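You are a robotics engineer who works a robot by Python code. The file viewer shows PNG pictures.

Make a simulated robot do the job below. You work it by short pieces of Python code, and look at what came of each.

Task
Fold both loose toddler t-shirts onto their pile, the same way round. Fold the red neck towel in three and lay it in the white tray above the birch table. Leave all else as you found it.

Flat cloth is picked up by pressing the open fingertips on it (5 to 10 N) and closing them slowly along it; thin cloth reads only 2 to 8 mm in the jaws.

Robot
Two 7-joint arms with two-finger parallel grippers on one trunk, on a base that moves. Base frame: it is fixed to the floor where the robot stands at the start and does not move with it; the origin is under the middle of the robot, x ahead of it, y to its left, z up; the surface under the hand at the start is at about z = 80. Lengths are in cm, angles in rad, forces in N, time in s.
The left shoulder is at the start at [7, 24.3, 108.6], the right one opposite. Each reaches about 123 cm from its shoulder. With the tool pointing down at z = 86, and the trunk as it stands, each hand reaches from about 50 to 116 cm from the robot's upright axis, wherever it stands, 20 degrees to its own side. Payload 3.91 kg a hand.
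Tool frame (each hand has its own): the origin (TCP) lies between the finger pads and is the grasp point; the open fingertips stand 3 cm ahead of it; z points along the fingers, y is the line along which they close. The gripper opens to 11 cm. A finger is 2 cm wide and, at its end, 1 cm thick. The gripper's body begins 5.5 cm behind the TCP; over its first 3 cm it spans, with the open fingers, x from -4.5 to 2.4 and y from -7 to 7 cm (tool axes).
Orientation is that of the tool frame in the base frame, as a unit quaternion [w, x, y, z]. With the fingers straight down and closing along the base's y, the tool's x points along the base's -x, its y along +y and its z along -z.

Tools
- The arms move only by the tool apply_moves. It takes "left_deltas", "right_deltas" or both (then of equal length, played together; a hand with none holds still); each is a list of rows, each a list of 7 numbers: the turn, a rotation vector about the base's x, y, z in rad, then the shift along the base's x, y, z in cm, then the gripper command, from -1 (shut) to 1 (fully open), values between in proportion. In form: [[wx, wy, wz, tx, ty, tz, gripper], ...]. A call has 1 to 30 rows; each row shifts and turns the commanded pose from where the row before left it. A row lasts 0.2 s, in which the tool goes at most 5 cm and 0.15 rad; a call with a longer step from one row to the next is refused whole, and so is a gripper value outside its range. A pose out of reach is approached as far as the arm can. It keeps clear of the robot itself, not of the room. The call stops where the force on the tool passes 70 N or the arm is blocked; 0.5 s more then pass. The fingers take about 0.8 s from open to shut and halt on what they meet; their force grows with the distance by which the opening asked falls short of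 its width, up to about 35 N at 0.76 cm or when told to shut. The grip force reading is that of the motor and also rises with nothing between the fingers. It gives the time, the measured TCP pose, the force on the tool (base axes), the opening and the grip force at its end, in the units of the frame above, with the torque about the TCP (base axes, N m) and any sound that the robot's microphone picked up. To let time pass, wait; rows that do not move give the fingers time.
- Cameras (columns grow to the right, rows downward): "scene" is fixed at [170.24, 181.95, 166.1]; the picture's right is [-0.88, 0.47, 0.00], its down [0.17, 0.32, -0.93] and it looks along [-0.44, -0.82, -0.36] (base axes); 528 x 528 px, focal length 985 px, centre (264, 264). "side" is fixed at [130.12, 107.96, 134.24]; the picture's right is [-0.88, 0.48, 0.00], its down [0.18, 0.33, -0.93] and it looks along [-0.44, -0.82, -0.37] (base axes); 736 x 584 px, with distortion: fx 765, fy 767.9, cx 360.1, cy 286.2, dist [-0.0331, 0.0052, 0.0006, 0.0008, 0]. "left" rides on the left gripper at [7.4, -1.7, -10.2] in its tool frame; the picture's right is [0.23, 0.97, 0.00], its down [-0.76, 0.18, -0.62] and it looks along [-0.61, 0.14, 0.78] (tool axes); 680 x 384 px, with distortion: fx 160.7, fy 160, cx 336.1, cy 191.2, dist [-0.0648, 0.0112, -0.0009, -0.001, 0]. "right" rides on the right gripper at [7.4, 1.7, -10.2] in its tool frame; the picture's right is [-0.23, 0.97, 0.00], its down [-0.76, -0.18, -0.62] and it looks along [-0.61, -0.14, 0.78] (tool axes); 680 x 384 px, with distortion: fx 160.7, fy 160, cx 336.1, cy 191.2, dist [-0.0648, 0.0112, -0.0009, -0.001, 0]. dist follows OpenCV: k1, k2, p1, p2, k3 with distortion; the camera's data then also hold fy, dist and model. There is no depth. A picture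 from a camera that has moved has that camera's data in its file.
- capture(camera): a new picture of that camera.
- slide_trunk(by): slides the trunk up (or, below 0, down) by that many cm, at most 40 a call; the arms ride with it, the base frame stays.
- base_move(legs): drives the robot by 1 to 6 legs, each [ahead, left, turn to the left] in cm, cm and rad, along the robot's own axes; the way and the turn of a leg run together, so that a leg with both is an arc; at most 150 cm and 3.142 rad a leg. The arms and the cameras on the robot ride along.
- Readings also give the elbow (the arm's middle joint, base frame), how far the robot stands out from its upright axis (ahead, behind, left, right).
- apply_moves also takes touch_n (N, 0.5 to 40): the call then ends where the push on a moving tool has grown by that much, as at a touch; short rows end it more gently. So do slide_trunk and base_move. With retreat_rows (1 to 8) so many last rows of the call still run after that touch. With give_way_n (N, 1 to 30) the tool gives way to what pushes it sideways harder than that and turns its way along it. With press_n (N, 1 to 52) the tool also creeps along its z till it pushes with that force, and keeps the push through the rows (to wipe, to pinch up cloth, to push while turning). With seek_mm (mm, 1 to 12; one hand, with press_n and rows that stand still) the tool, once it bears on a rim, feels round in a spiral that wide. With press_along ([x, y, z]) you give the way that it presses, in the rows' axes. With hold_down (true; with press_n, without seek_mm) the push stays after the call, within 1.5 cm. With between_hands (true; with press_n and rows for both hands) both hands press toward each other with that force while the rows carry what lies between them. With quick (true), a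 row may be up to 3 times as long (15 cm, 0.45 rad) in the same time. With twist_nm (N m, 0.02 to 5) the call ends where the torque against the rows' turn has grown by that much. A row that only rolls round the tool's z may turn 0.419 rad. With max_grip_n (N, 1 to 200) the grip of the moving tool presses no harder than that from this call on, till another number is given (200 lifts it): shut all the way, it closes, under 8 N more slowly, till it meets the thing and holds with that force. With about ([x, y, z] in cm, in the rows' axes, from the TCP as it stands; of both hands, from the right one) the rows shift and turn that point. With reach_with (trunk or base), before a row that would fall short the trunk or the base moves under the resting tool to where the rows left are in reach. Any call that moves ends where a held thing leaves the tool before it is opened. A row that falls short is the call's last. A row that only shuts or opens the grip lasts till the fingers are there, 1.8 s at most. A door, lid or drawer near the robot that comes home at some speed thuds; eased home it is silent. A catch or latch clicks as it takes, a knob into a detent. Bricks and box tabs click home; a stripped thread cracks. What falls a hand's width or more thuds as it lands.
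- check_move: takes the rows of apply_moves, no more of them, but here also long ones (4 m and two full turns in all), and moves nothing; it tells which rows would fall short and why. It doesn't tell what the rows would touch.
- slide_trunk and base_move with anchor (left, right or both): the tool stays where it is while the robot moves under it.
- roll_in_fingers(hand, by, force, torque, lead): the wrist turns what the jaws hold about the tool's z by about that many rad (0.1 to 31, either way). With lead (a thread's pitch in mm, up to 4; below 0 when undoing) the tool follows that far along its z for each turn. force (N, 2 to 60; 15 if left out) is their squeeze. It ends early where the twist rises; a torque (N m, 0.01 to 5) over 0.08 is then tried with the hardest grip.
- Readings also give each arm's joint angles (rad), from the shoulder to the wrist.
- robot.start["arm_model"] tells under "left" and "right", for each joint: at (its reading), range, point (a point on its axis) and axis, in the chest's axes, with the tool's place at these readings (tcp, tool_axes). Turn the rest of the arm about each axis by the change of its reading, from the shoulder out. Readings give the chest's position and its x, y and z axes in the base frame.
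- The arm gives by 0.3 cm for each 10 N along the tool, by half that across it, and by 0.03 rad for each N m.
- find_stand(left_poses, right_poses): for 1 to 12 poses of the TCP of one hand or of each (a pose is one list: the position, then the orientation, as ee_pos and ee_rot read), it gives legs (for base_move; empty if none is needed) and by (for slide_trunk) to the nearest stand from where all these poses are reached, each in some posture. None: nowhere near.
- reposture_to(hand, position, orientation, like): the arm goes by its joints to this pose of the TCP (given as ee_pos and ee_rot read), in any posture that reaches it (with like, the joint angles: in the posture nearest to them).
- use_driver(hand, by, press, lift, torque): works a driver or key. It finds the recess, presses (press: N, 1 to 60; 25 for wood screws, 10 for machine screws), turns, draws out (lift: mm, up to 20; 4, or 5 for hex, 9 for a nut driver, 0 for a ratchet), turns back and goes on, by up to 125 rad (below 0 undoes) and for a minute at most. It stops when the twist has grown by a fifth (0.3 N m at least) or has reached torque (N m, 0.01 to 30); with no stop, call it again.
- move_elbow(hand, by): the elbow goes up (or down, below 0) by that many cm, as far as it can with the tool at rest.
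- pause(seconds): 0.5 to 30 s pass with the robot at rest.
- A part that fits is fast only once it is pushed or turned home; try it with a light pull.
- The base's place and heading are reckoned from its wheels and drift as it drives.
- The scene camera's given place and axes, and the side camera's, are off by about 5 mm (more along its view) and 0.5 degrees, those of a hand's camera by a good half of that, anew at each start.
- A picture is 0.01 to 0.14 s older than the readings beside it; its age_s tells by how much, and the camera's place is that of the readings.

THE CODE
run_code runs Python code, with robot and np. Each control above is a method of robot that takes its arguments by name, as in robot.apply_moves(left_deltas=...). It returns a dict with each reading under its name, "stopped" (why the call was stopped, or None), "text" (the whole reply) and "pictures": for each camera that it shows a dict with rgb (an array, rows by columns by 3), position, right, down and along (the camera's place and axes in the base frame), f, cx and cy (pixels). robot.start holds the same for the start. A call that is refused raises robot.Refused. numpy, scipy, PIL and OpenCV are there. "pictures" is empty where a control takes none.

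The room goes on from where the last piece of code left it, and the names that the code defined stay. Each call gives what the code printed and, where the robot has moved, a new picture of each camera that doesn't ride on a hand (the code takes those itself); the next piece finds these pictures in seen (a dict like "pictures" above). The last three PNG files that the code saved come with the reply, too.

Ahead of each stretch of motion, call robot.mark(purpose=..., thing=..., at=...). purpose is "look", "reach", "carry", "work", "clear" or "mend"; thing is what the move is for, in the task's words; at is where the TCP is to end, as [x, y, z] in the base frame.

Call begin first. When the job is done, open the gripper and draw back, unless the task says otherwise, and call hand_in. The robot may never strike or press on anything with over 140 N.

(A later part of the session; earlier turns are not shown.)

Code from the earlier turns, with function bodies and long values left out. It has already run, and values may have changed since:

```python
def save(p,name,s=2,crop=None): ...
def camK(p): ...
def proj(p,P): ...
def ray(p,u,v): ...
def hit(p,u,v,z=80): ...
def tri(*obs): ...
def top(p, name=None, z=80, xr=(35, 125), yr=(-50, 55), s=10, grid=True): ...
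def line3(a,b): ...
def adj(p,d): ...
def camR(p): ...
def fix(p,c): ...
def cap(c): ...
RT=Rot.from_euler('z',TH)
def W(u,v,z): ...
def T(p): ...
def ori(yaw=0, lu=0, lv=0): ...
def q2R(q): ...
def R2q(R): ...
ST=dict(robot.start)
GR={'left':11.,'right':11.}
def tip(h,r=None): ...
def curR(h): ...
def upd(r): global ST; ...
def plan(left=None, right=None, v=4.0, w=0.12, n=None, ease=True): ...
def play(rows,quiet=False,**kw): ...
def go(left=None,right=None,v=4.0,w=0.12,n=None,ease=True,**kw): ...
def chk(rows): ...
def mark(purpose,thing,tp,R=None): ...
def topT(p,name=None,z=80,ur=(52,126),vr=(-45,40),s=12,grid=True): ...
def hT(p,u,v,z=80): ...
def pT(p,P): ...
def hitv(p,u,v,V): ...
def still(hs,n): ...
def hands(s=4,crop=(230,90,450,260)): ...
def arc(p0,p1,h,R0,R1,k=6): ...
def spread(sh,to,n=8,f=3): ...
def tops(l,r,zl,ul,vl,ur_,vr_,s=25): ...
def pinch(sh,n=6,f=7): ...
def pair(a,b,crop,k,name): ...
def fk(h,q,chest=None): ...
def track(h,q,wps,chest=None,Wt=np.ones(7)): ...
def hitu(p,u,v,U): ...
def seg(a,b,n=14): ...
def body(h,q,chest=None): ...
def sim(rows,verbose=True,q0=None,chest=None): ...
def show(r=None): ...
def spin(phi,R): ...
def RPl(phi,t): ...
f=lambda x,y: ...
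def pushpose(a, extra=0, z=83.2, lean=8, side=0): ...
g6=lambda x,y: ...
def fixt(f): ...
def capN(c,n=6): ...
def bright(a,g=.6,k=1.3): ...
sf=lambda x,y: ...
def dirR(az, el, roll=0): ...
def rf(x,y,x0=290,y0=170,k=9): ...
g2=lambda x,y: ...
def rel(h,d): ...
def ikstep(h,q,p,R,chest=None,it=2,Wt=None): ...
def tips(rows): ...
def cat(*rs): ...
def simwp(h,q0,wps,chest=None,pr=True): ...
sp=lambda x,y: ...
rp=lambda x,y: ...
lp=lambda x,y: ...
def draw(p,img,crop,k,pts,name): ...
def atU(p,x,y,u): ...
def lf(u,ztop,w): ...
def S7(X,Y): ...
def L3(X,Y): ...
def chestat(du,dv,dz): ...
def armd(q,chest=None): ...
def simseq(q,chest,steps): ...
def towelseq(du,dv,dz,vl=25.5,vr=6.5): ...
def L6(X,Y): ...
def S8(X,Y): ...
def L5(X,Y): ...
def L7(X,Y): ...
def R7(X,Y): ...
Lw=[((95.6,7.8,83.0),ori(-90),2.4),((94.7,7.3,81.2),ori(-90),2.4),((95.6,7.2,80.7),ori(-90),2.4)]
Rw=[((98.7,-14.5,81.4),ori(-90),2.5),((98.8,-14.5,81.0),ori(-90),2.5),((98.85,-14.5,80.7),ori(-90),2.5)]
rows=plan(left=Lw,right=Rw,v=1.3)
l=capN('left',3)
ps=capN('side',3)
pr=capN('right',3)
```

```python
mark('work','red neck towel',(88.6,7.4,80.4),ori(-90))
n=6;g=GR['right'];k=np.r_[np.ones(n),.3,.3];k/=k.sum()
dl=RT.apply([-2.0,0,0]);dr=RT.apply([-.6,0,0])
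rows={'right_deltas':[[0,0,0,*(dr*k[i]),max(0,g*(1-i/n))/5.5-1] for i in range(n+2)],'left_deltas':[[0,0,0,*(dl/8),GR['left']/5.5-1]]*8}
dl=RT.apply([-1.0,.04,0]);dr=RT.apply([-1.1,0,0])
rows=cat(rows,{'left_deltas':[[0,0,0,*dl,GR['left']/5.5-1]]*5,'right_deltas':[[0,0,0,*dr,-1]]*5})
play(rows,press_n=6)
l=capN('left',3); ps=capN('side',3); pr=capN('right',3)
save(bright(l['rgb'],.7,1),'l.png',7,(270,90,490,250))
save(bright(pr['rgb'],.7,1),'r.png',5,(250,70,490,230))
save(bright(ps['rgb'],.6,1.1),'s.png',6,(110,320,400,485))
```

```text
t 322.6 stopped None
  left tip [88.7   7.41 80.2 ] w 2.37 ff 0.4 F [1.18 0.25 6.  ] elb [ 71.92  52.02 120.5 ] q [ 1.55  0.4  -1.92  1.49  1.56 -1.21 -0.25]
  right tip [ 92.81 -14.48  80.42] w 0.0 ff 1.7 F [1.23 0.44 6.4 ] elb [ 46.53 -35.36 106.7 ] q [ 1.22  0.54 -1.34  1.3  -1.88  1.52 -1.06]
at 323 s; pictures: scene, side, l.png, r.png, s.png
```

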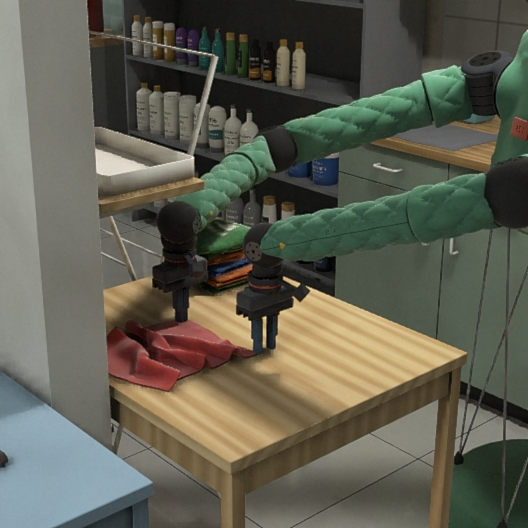

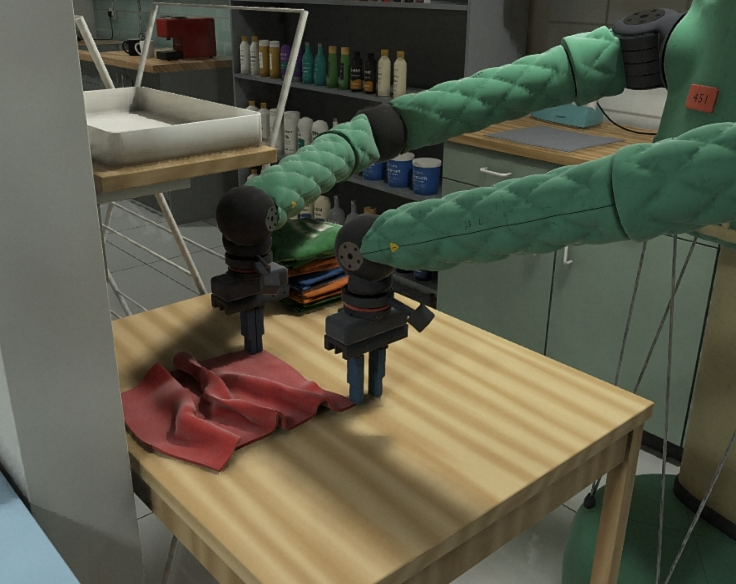

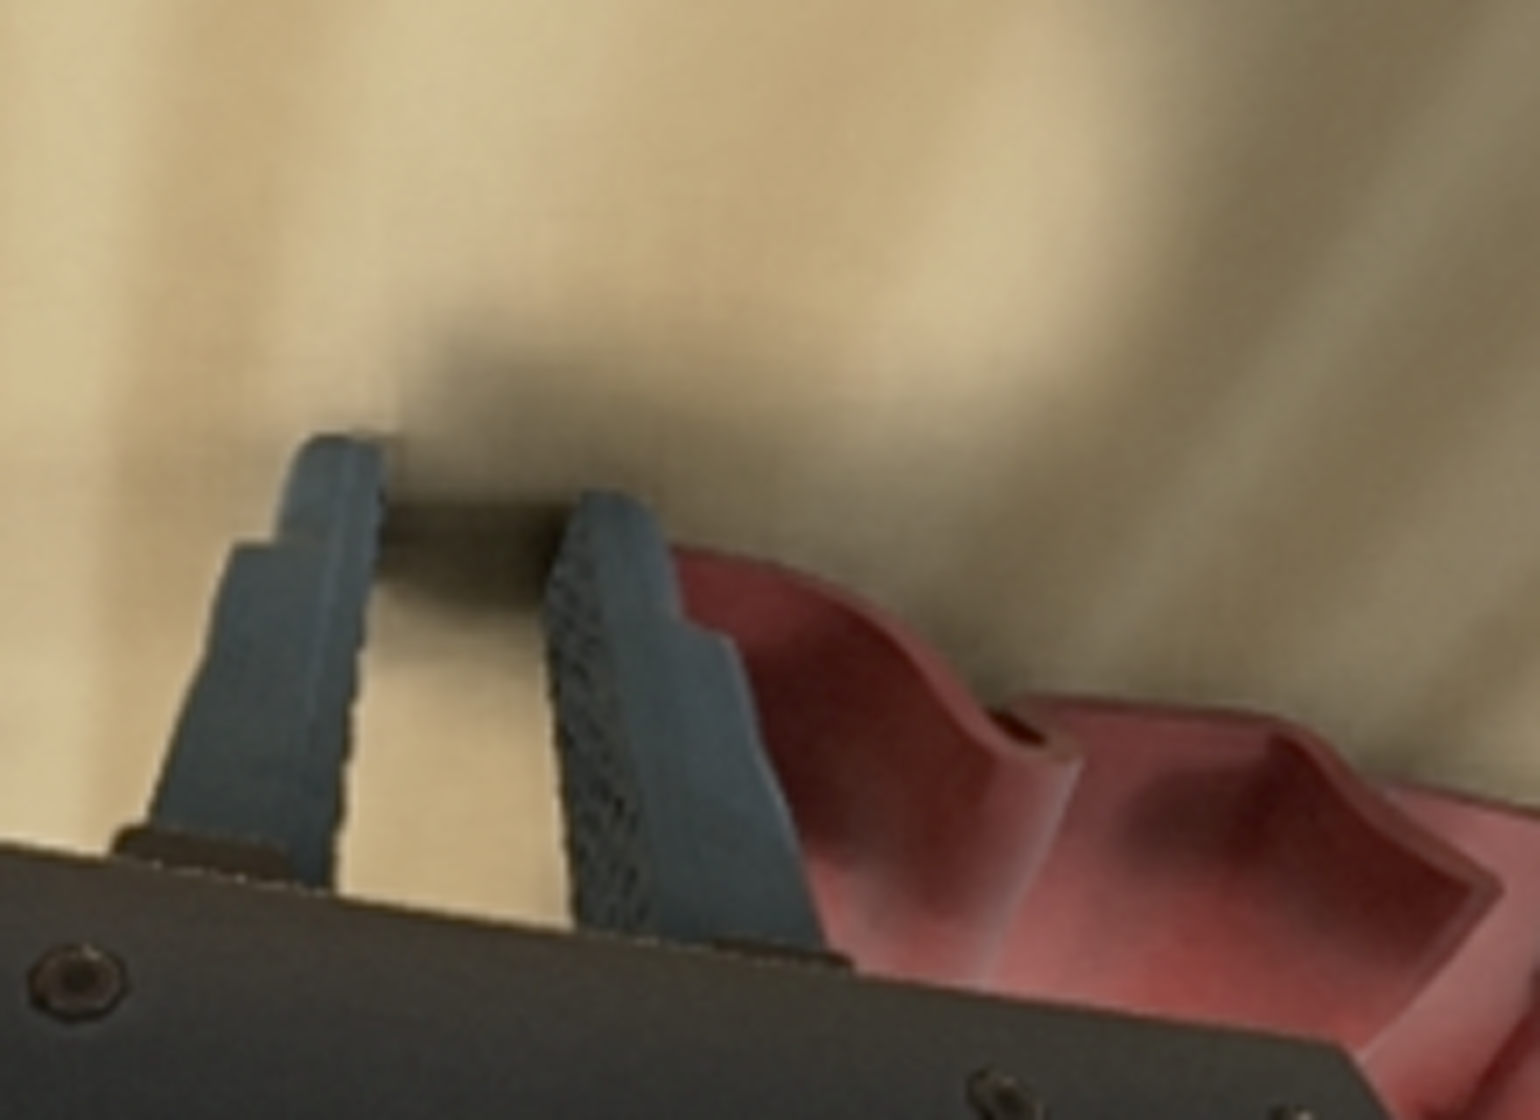

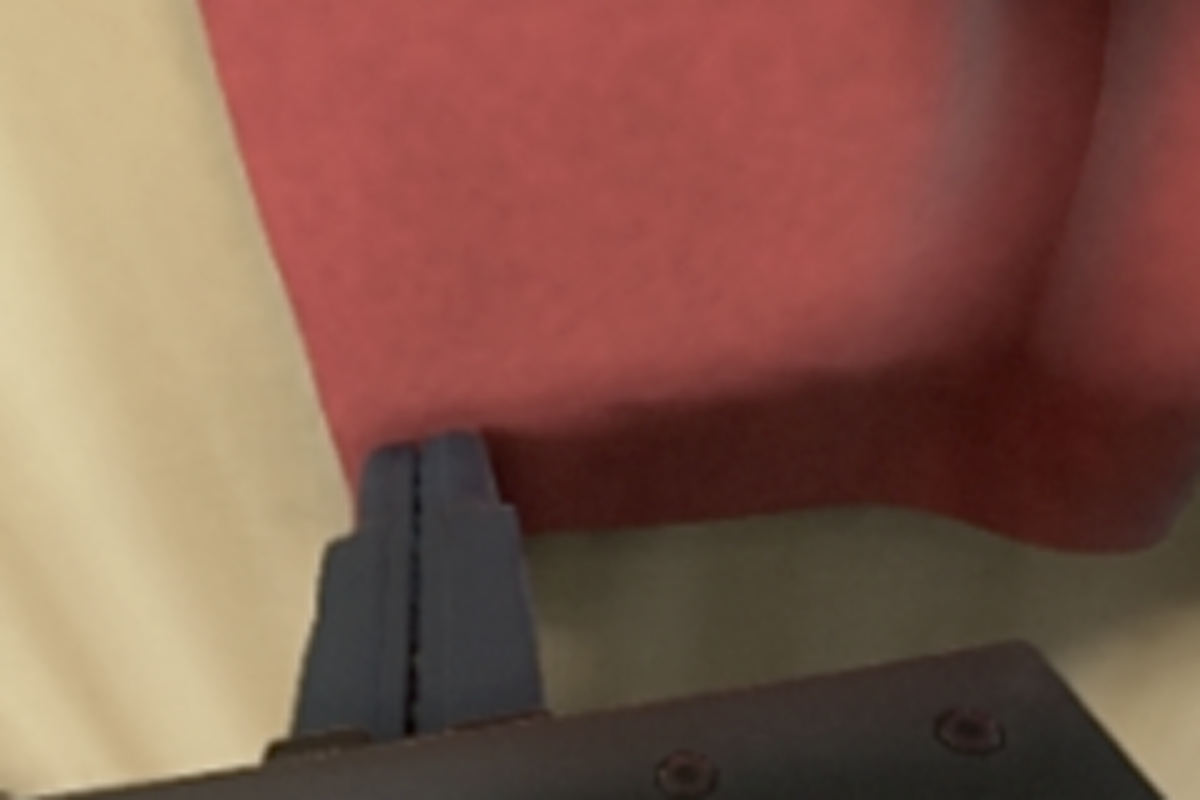

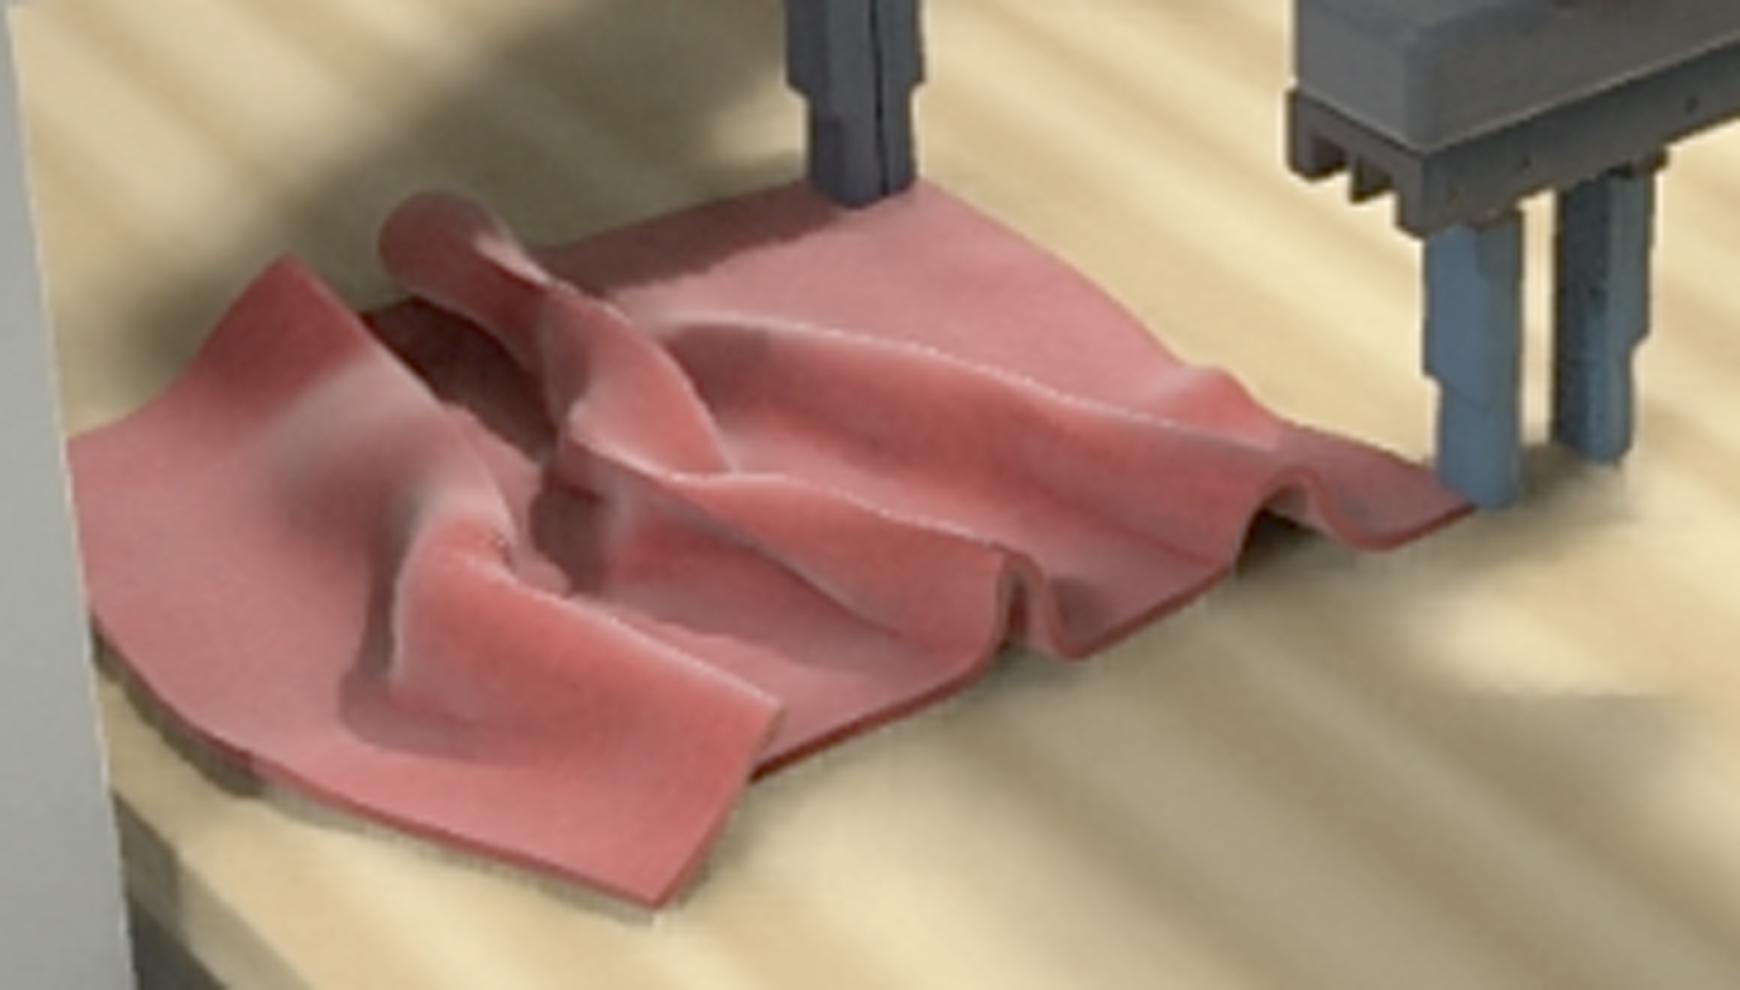

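```python
dl=RT.apply([-1.0,.1,0]);dr=RT.apply([-1.15,.1,0])
play({'left_deltas':[[0,0,0,*dl,GR['left']/5.5-1]]*5,'right_deltas':[[0,0,0,*dr,-1]]*5},press_n=5,quiet=True)
tl,tr=tip('left'),tip('right');print(tl,tr)
mark('reach','red neck towel',(tl[0]+5,tl[1]-1.6,80.4),ori(-90))
go(left=[(tl+[.3,0,1.0],ori(-90),3),((tl[0]+4.9,tl[1]-1.5,82.6),ori(-90),4.6)],right=[(tr+[0,0,.9],ori(-90),.3),((tr[0]+2.1,tr[1]+.3,81.6),ori(-90),4.6)],v=1.5)
l=capN('left',3); ps=capN('side',3); pr=capN('right',3)
save(bright(l['rgb'],.7,1),'l.png',6,(230,70,490,250))
save(bright(pr['rgb'],.7,1),'r.png',6,(230,70,490,250))
save(bright(ps['rgb'],.6,1.1),'s.png',5,(110,300,450,485))
```

```text
[83.66  7.88 80.21] [ 87.01 -13.99  80.41]
t 325.9 stopped None
  left tip [88.54  6.45 82.38] w 4.47 ff 0.0 F [-0.17  0.14  0.1 ] elb [ 71.97  51.8  121.1 ] q [ 1.56  0.39 -1.89  1.49  1.58 -1.25 -0.26]
  right tip [ 89.11 -13.66  81.31] w 4.56 ff 0.0 F [0.04 0.2  0.3 ] elb [ 44.26 -37.72 106.9 ] q [ 1.2   0.6  -1.34  1.43 -1.88  1.54 -0.99]
at 326 s; pictures: scene, side, l.png, r.png, s.png
```

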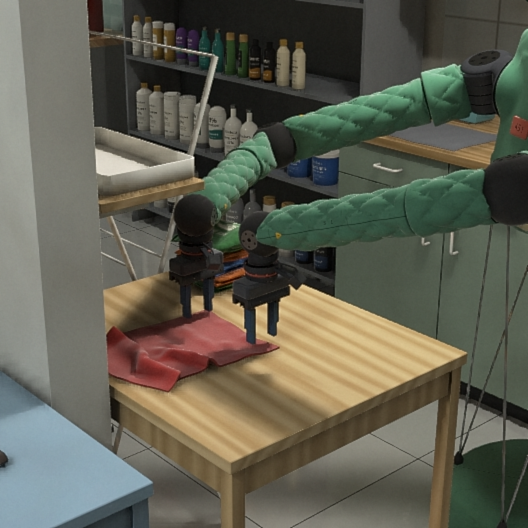

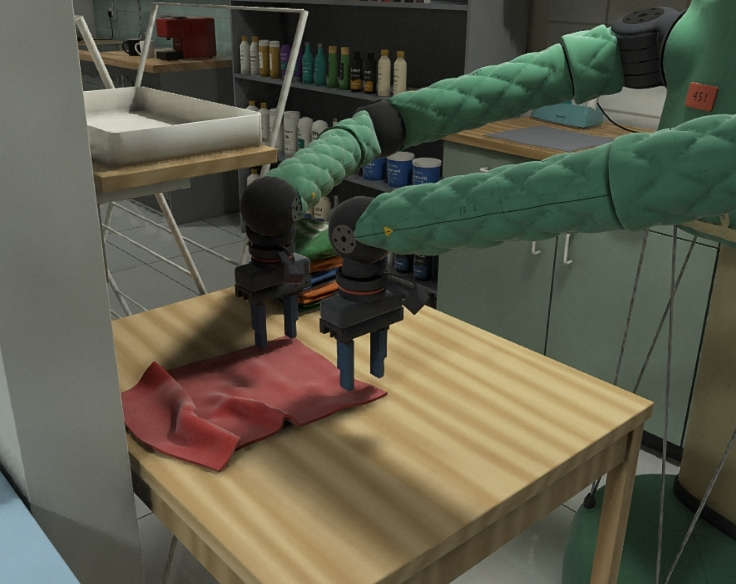

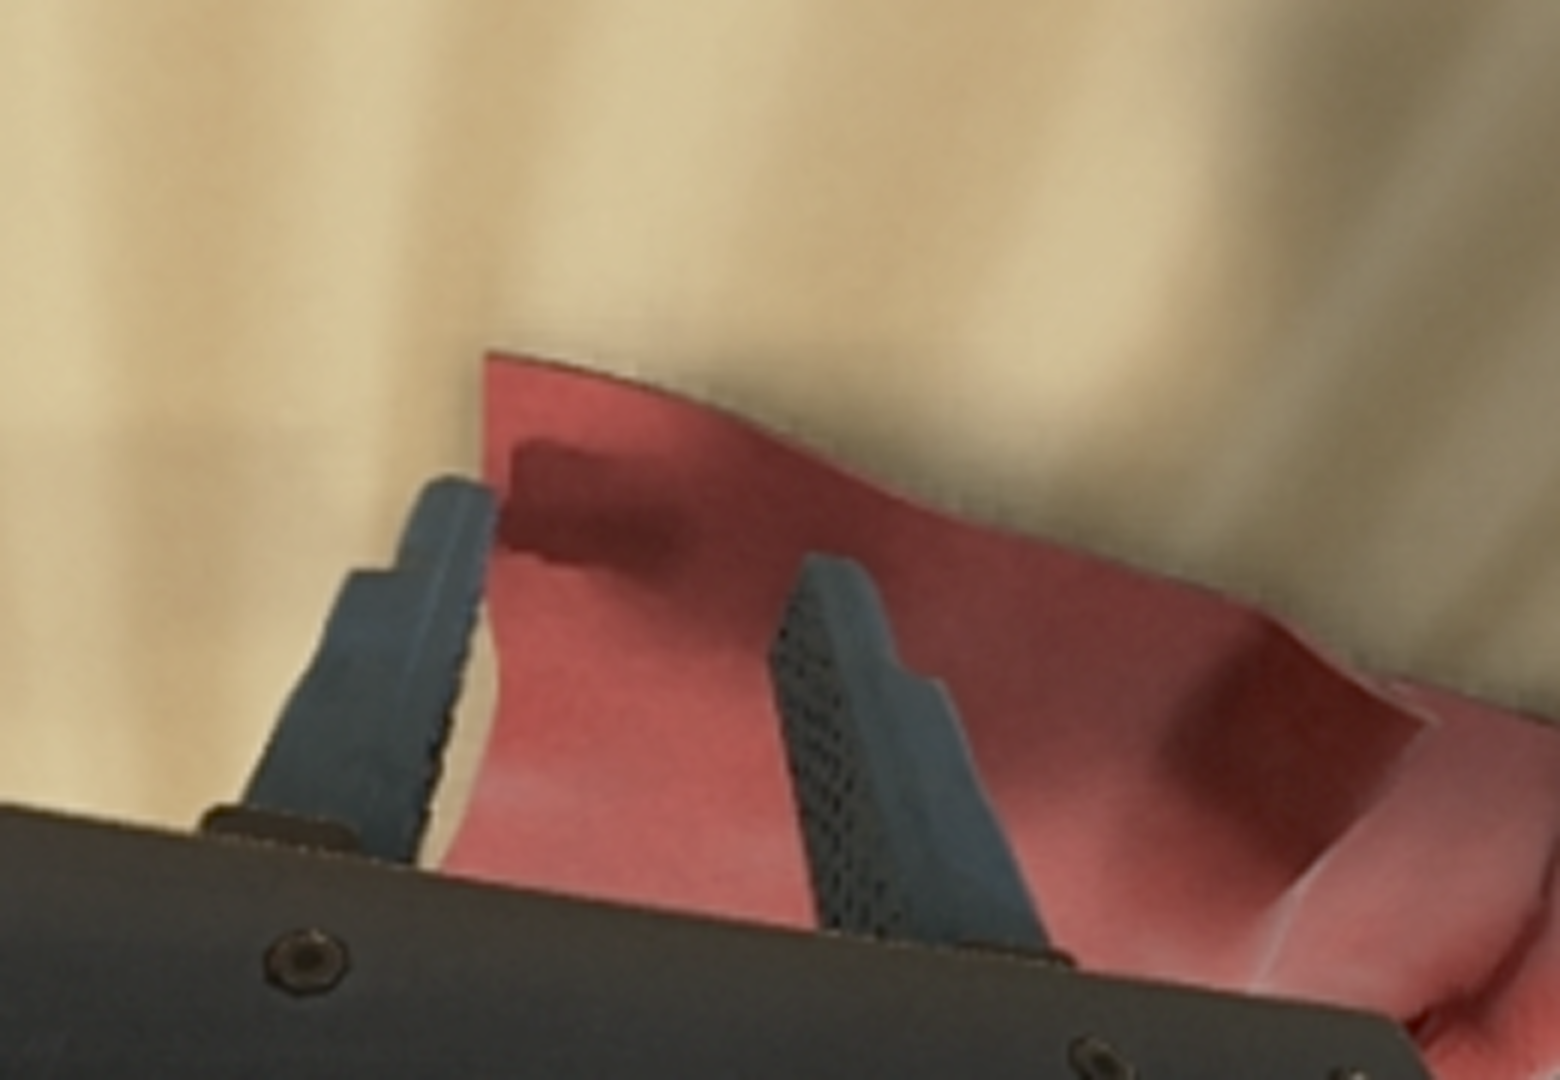

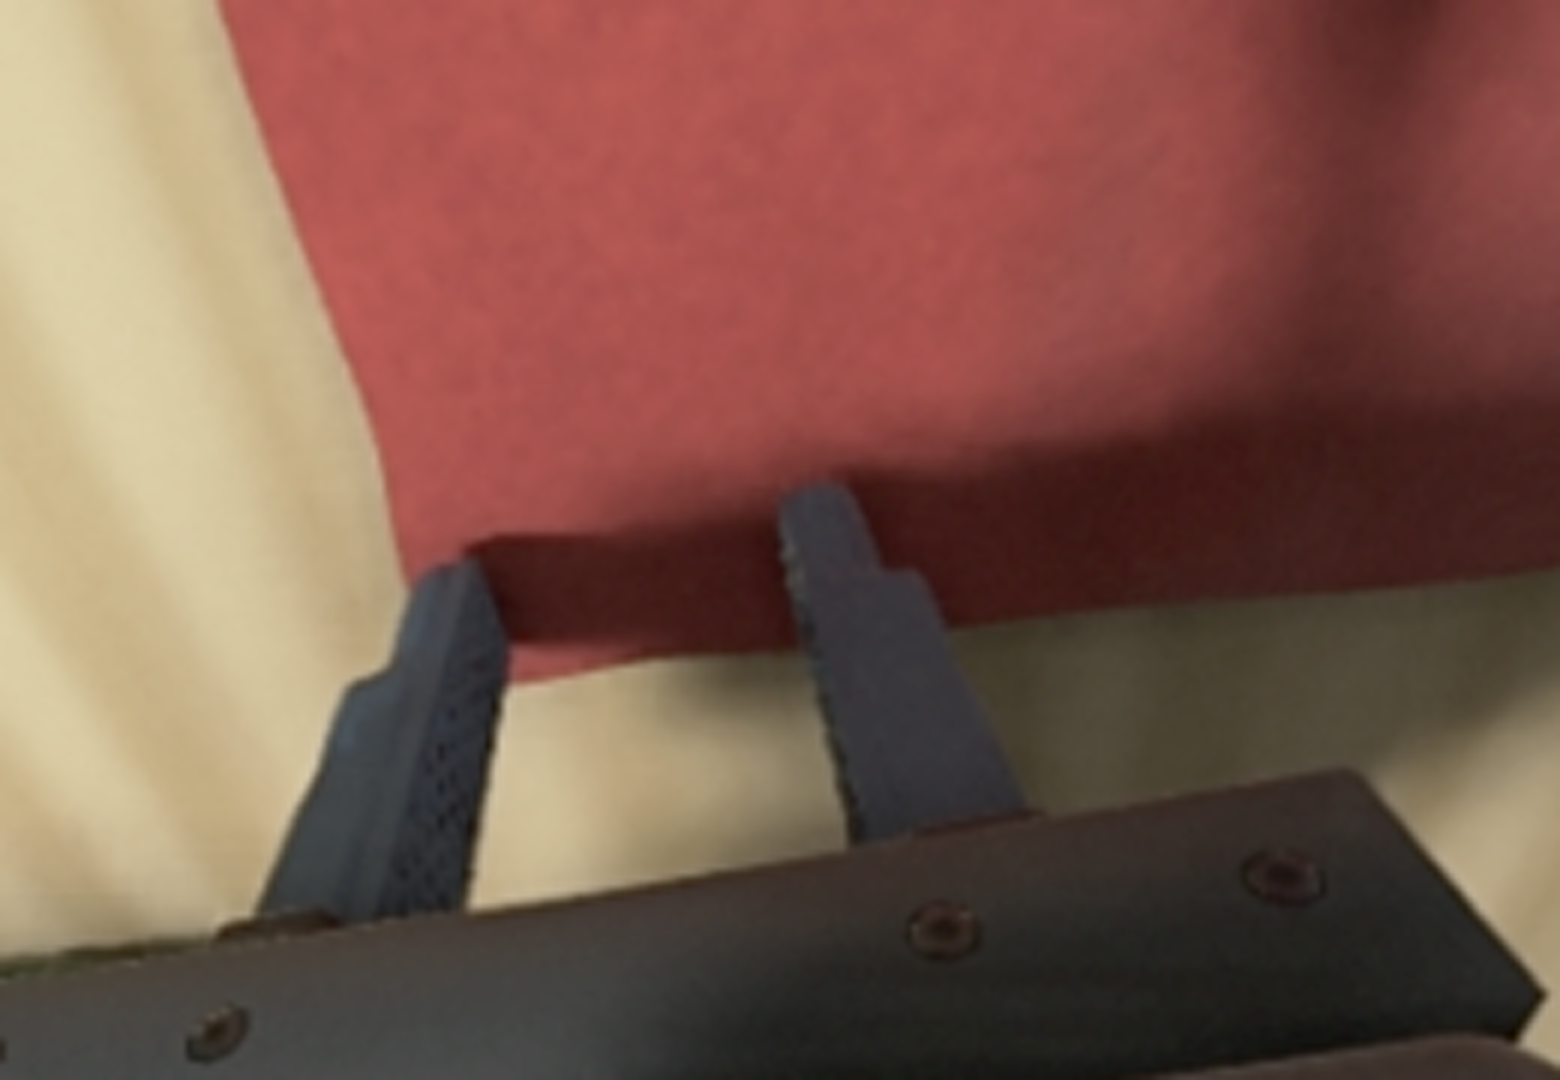

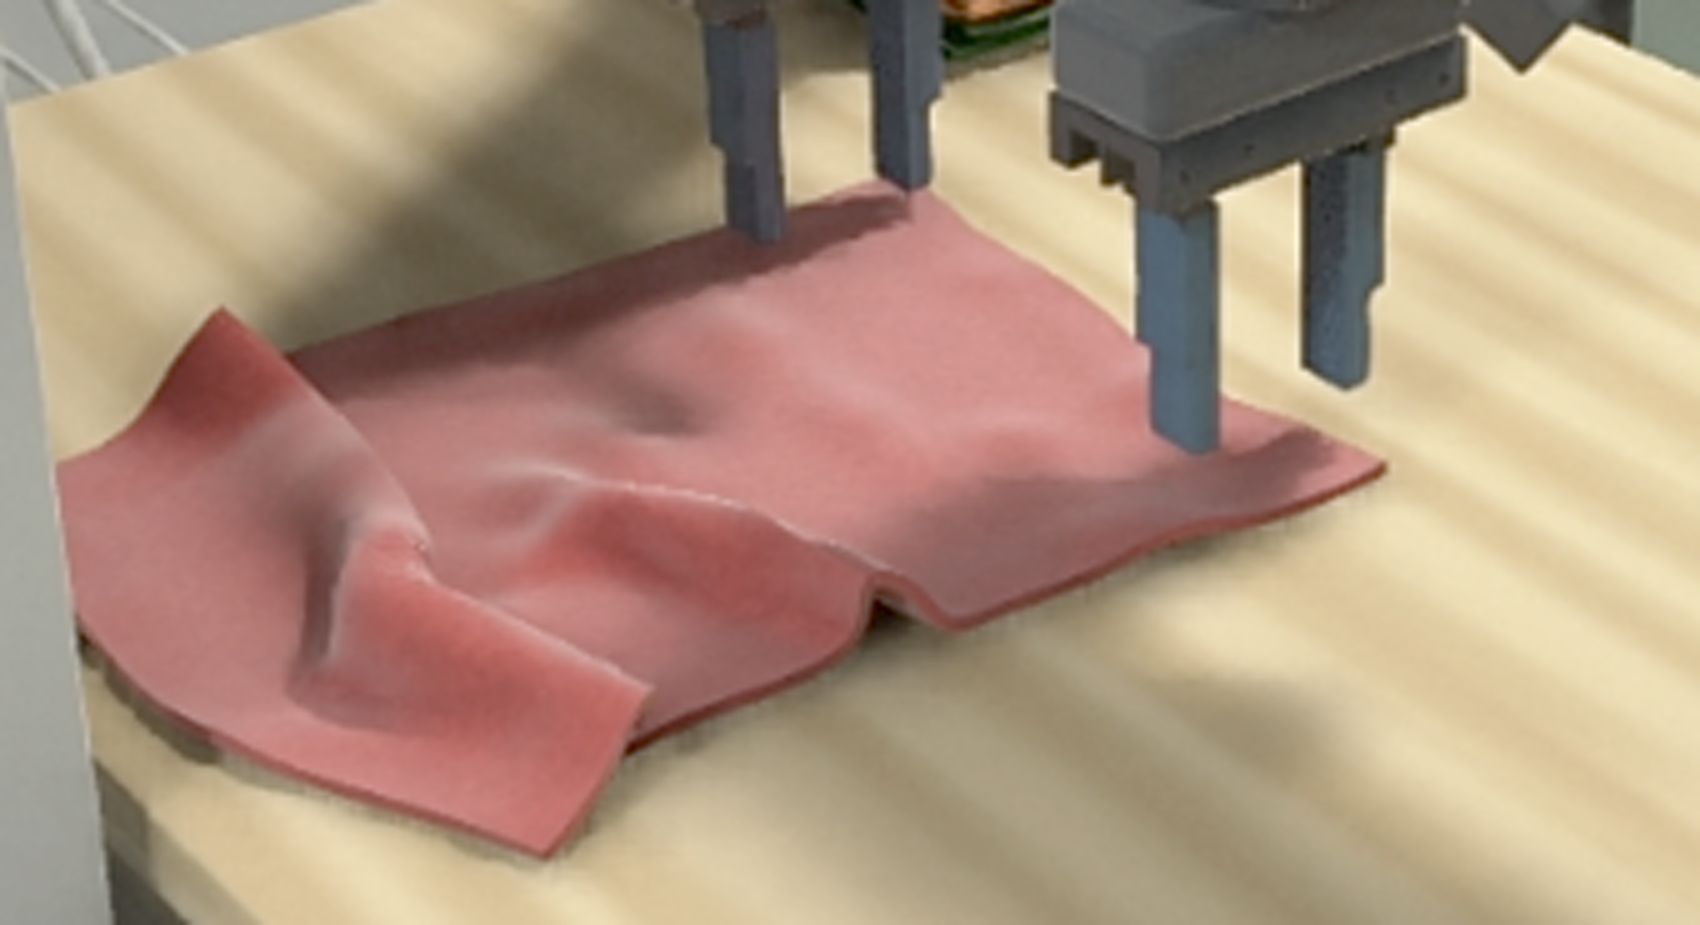

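```python
def L6(X,Y): return (l,230+X/6,70+Y/6)
def R6(X,Y): return (pr,230+X/6,70+Y/6)
A=hT(*L6(487,352),80.25);print('A',A,[np.round(hT(*L6(*P),80.25),2) for P in [(483,480),(497,690),(700,405),(950,515)]])
print('D',[np.round(hT(*R6(*P),80.25),2) for P in [(218,0),(375,430),(410,585),(515,685),(790,650),(960,628)]])
```

```text
A [85.72  8.56 80.25] [array([85.93,  6.47, 80.25]), array([86.76,  2.25, 80.25]), array([89.07,  8.49, 80.25]), array([93.66,  7.66, 80.25])]
D [array([85.79, -5.06, 80.25]), array([ 85.61, -10.6 ,  80.25]), array([ 85.15, -13.27,  80.25]), array([ 86.25, -15.66,  80.25]), array([ 91.2 , -16.  ,  80.25]), array([ 94.17, -16.2 ,  80.25])]
at 326 s; pictures: none, as the robot has not moved
```

```python
mark('reach','red neck towel',(89.2,6.4,80.3),ori(-90))
go(left=[((89.15,6.4,80.7),ori(-90),4.6)],right=[((88.4,-13.7,80.7),ori(-90),4.6)],v=1.0,quiet=True)
play(still(['left','right'],3),press_n=9)
pinch({'left':(0,0,0),'right':(0,0,0)},n=10,f=9)
l=capN('left',3); ps=capN('side',3); pr=capN('right',3)
save(bright(l['rgb'],.7,1),'l.png',6,(250,90,450,230))
save(bright(pr['rgb'],.7,1),'r.png',6,(250,90,450,230))
save(bright(ps['rgb'],.6,1.1),'s.png',5,(110,300,450,485))
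```

```text
t 327.7 stopped None
  left tip [89.13  6.37 80.32] w 4.47 ff 0.1 F [-0.65  1.68  8.9 ] elb [ 71.94  51.19 119.7 ] q [ 1.53  0.38 -1.89  1.46  1.56 -1.23 -0.26]
  right tip [ 88.35 -13.65  80.41] w 4.59 ff 0.4 F [ 2.15 -0.48  6.2 ] elb [ 43.78 -38.02 106.4 ] q [ 1.19  0.61 -1.35  1.44 -1.89  1.52 -0.98]
t 336.9 stopped None
  left tip [89.13  6.34 80.31] w 0.45 ff 34.8 F [-0.05  0.22  9.8 ] elb [ 71.94  51.19 119.4 ] q [ 1.53  0.38 -1.88  1.46  1.55 -1.23 -0.26]
  right tip [ 88.39 -13.63  80.4 ] w 0.6 ff 10.3 F [-1.79  0.71  8.2 ] elb [ 43.93 -37.85 106.4 ] q [ 1.19  0.6  -1.35  1.44 -1.89  1.53 -0.99]
at 337 s; pictures: scene, side, l.png, r.png, s.png
```

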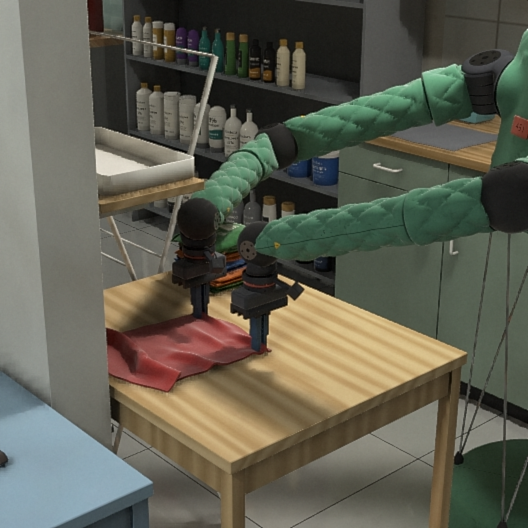

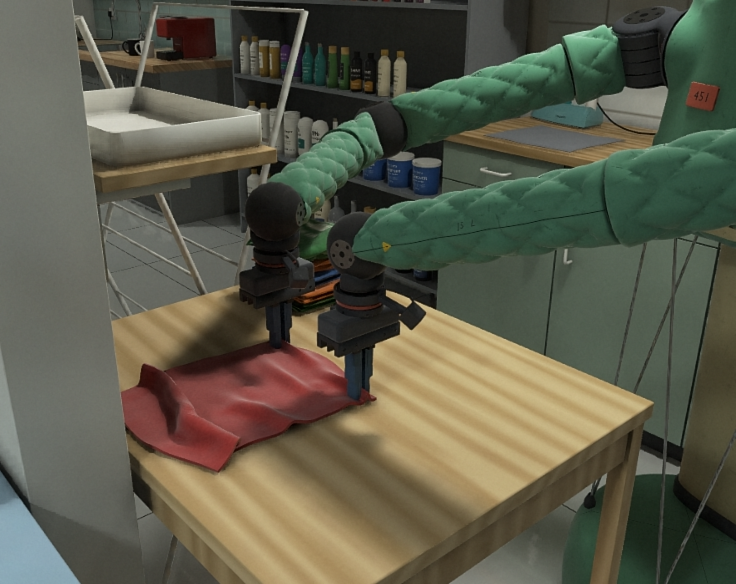

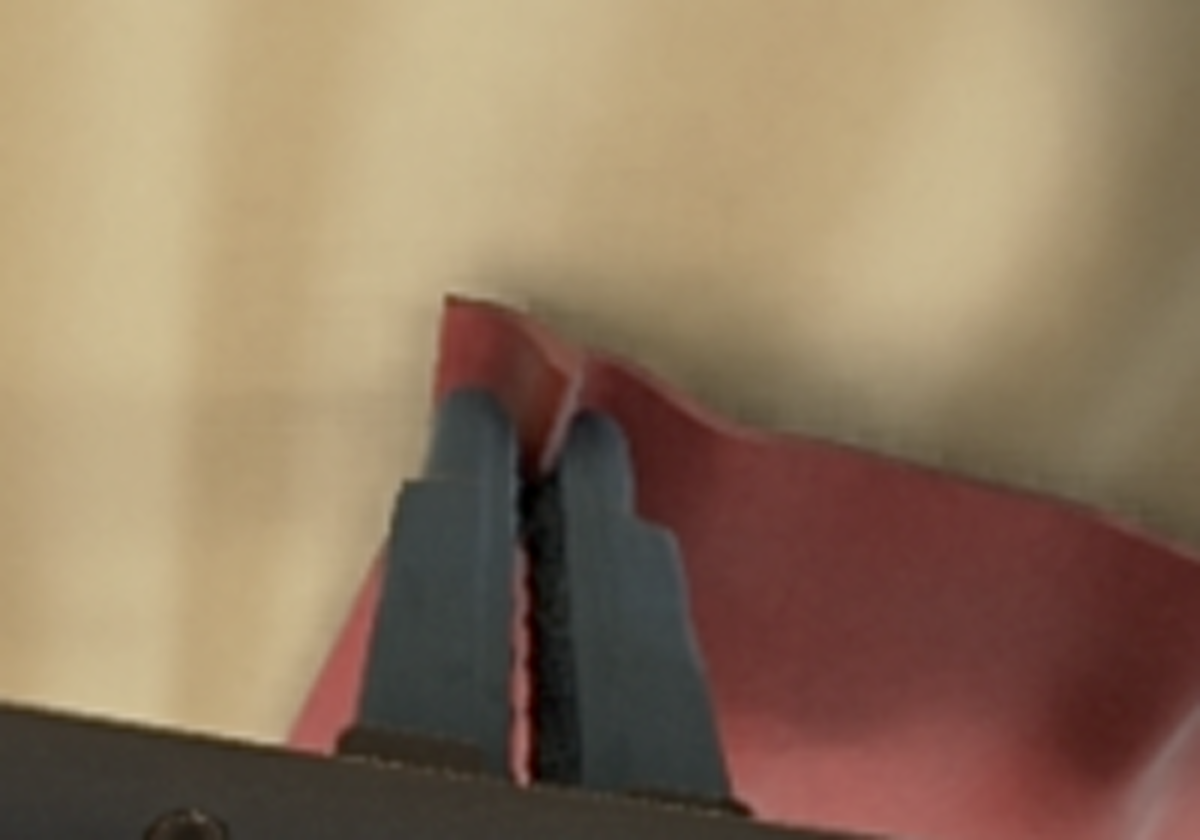

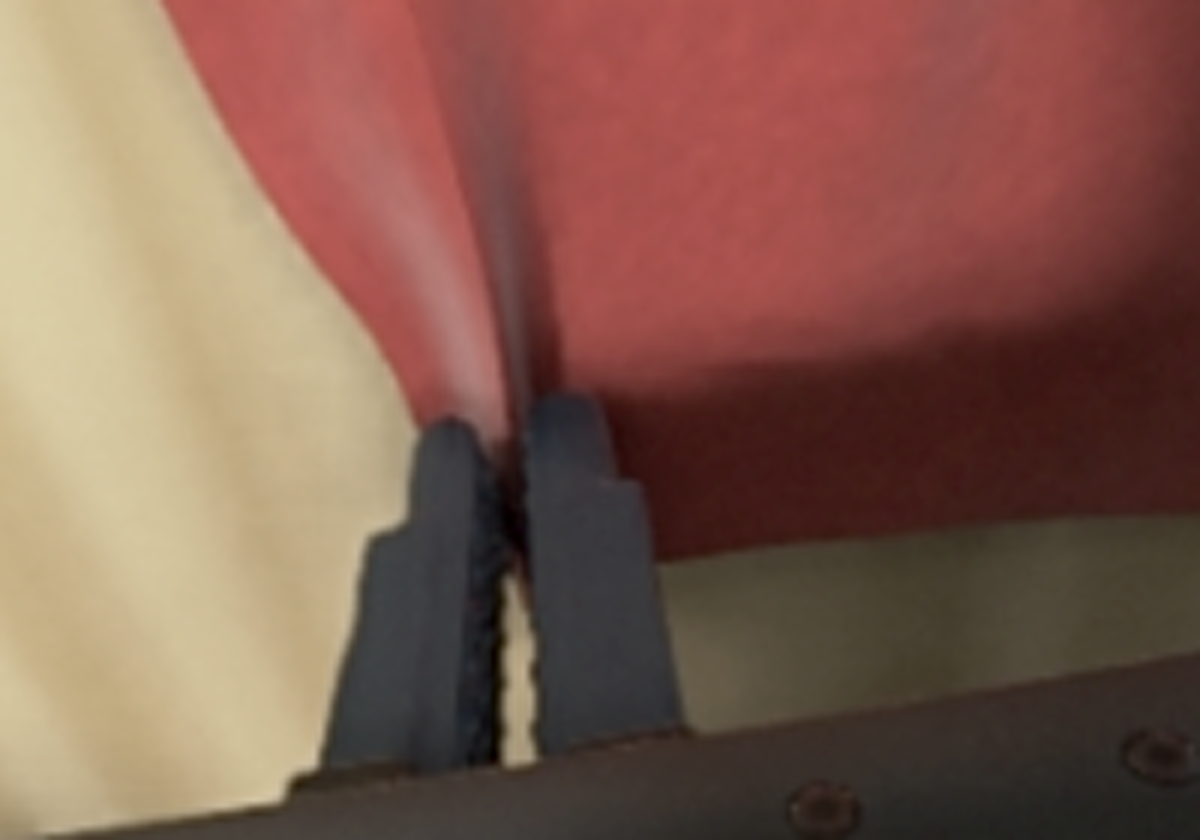

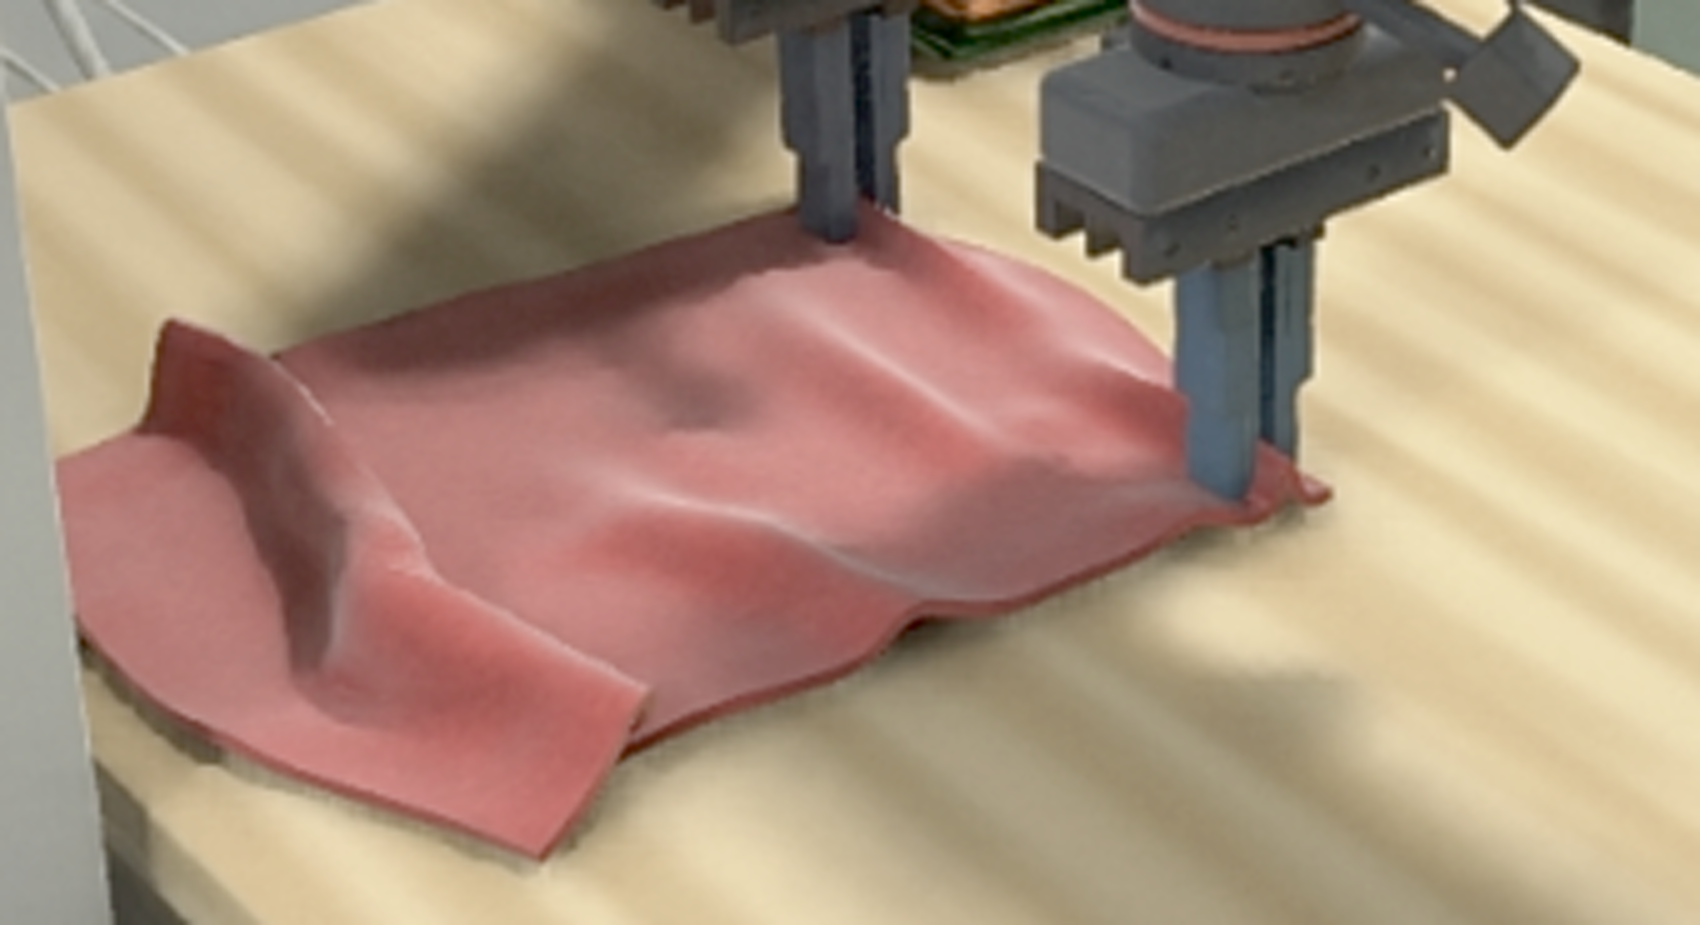

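```python
def two(pts,g=None,dv=20.0):
    return dict(left=[((u,v+dv/2,z),R,g) for u,v,z,R in pts],right=[((u,v-dv/2,z),R,g) for u,v,z,R in pts])
pts=[(87.5,-2.6,84,ori(-90)),(82,3,95,ori(-90,-6)),(71,12,110,ori(-90,-14)),(61.5,16.4,120,ori(-90,-18))]
rows=plan(**two(pts,0),v=3.0)
print(robot.check_move(**rows)['text'][:300]); q=sim(rows)
```

```text
every row is in reach
19 rows; tight: {'left joint': (0.11, 18, 4), 'right joint': (0.13, 18, 6), 'right shelf': (5.65, 1, 'wrist'), 'right pile': (5.12, 0, 'body'), 'arms': (5.07, 0, 'wrist/cam')}
    left elbow [ 58.54  76.27 142.56] [ 2.12  0.86 -1.68  2.4   1.72 -1.57  0.17]
    right elbow [ 46.32 -39.58 123.49] [ 1.55  0.62 -1.11  2.27 -1.62  1.88 -0.2 ]
at 337 s; pictures: scene, side
```

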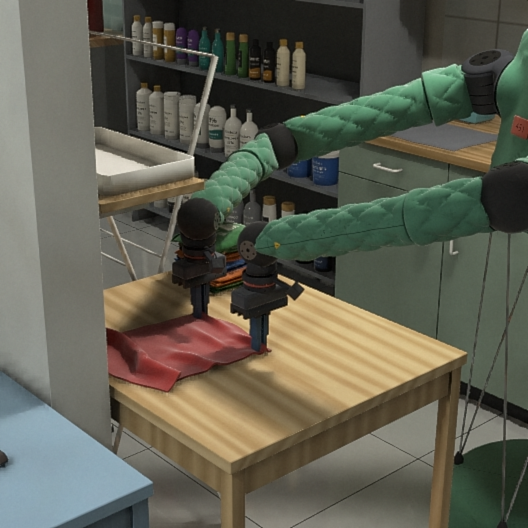

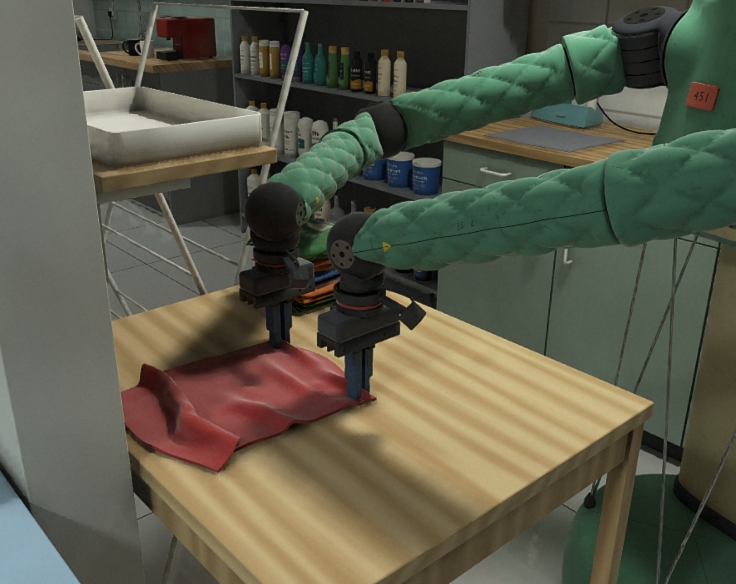

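```python
pts=[(87.5,-2.6,84,ori(-90)),(82,3,95,ori(-90,-4)),(71,12,110,ori(-90,-9)),(61.5,16.4,120,ori(-90,-12))]
rows=plan(**two(pts,0,20.2),v=3.0)
print(robot.check_move(**rows)['text'][:300]); q=sim(rows)
mark('work','red neck towel',(61.5,26.5,120),ori(-90,-12))
r=play(rows); print([k for k in ST if 'lean' in k])
l=capN('left',3); ps=capN('side',3); pr=capN('right',3); pc=capN('scene',3)
save(bright(l['rgb'],.7,1),'l.png',2.5)
save(bright(ps['rgb'],.7,1.1),'s.png',3,(330,0,736,480))
```

```text
every row is in reach
19 rows; tight: {'left joint': (0.15, 18, 4), 'right joint': (0.13, 18, 6), 'right rack': (6.82, 18, 'upper'), 'right shelf': (5.63, 1, 'wrist'), 'right pile': (5.07, 0, 'body'), 'arms': (5.16, 0, 'wrist/cam')}
    left elbow [ 58.76  76.52 141.71] [ 2.1   0.87 -1.67  2.36  1.81 -1.58  0.12]
    right elbow [ 46.4  -39.46 124.57] [ 1.58  0.61 -1.14  2.22 -1.52  1.88 -0.21]
t 342.0 stopped None
  left tip [ 61.46  26.55 119.67] w 0.45 ff 35.0 F [ 0.1  -0.02 -0.3 ] elb [ 58.86  76.64 141.1 ] q [ 2.09  0.87 -1.66  2.36  1.82 -1.58  0.13]
  right tip [ 61.56   6.17 119.59] w 0.42 ff 34.4 F [-0.03  0.31 -0.1 ] elb [ 44.   -40.73 129.4 ] q [ 1.7   0.66 -1.28  2.23 -1.47  1.75 -0.23]
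[]
at 343 s; pictures: scene, side, l.png, s.png
```

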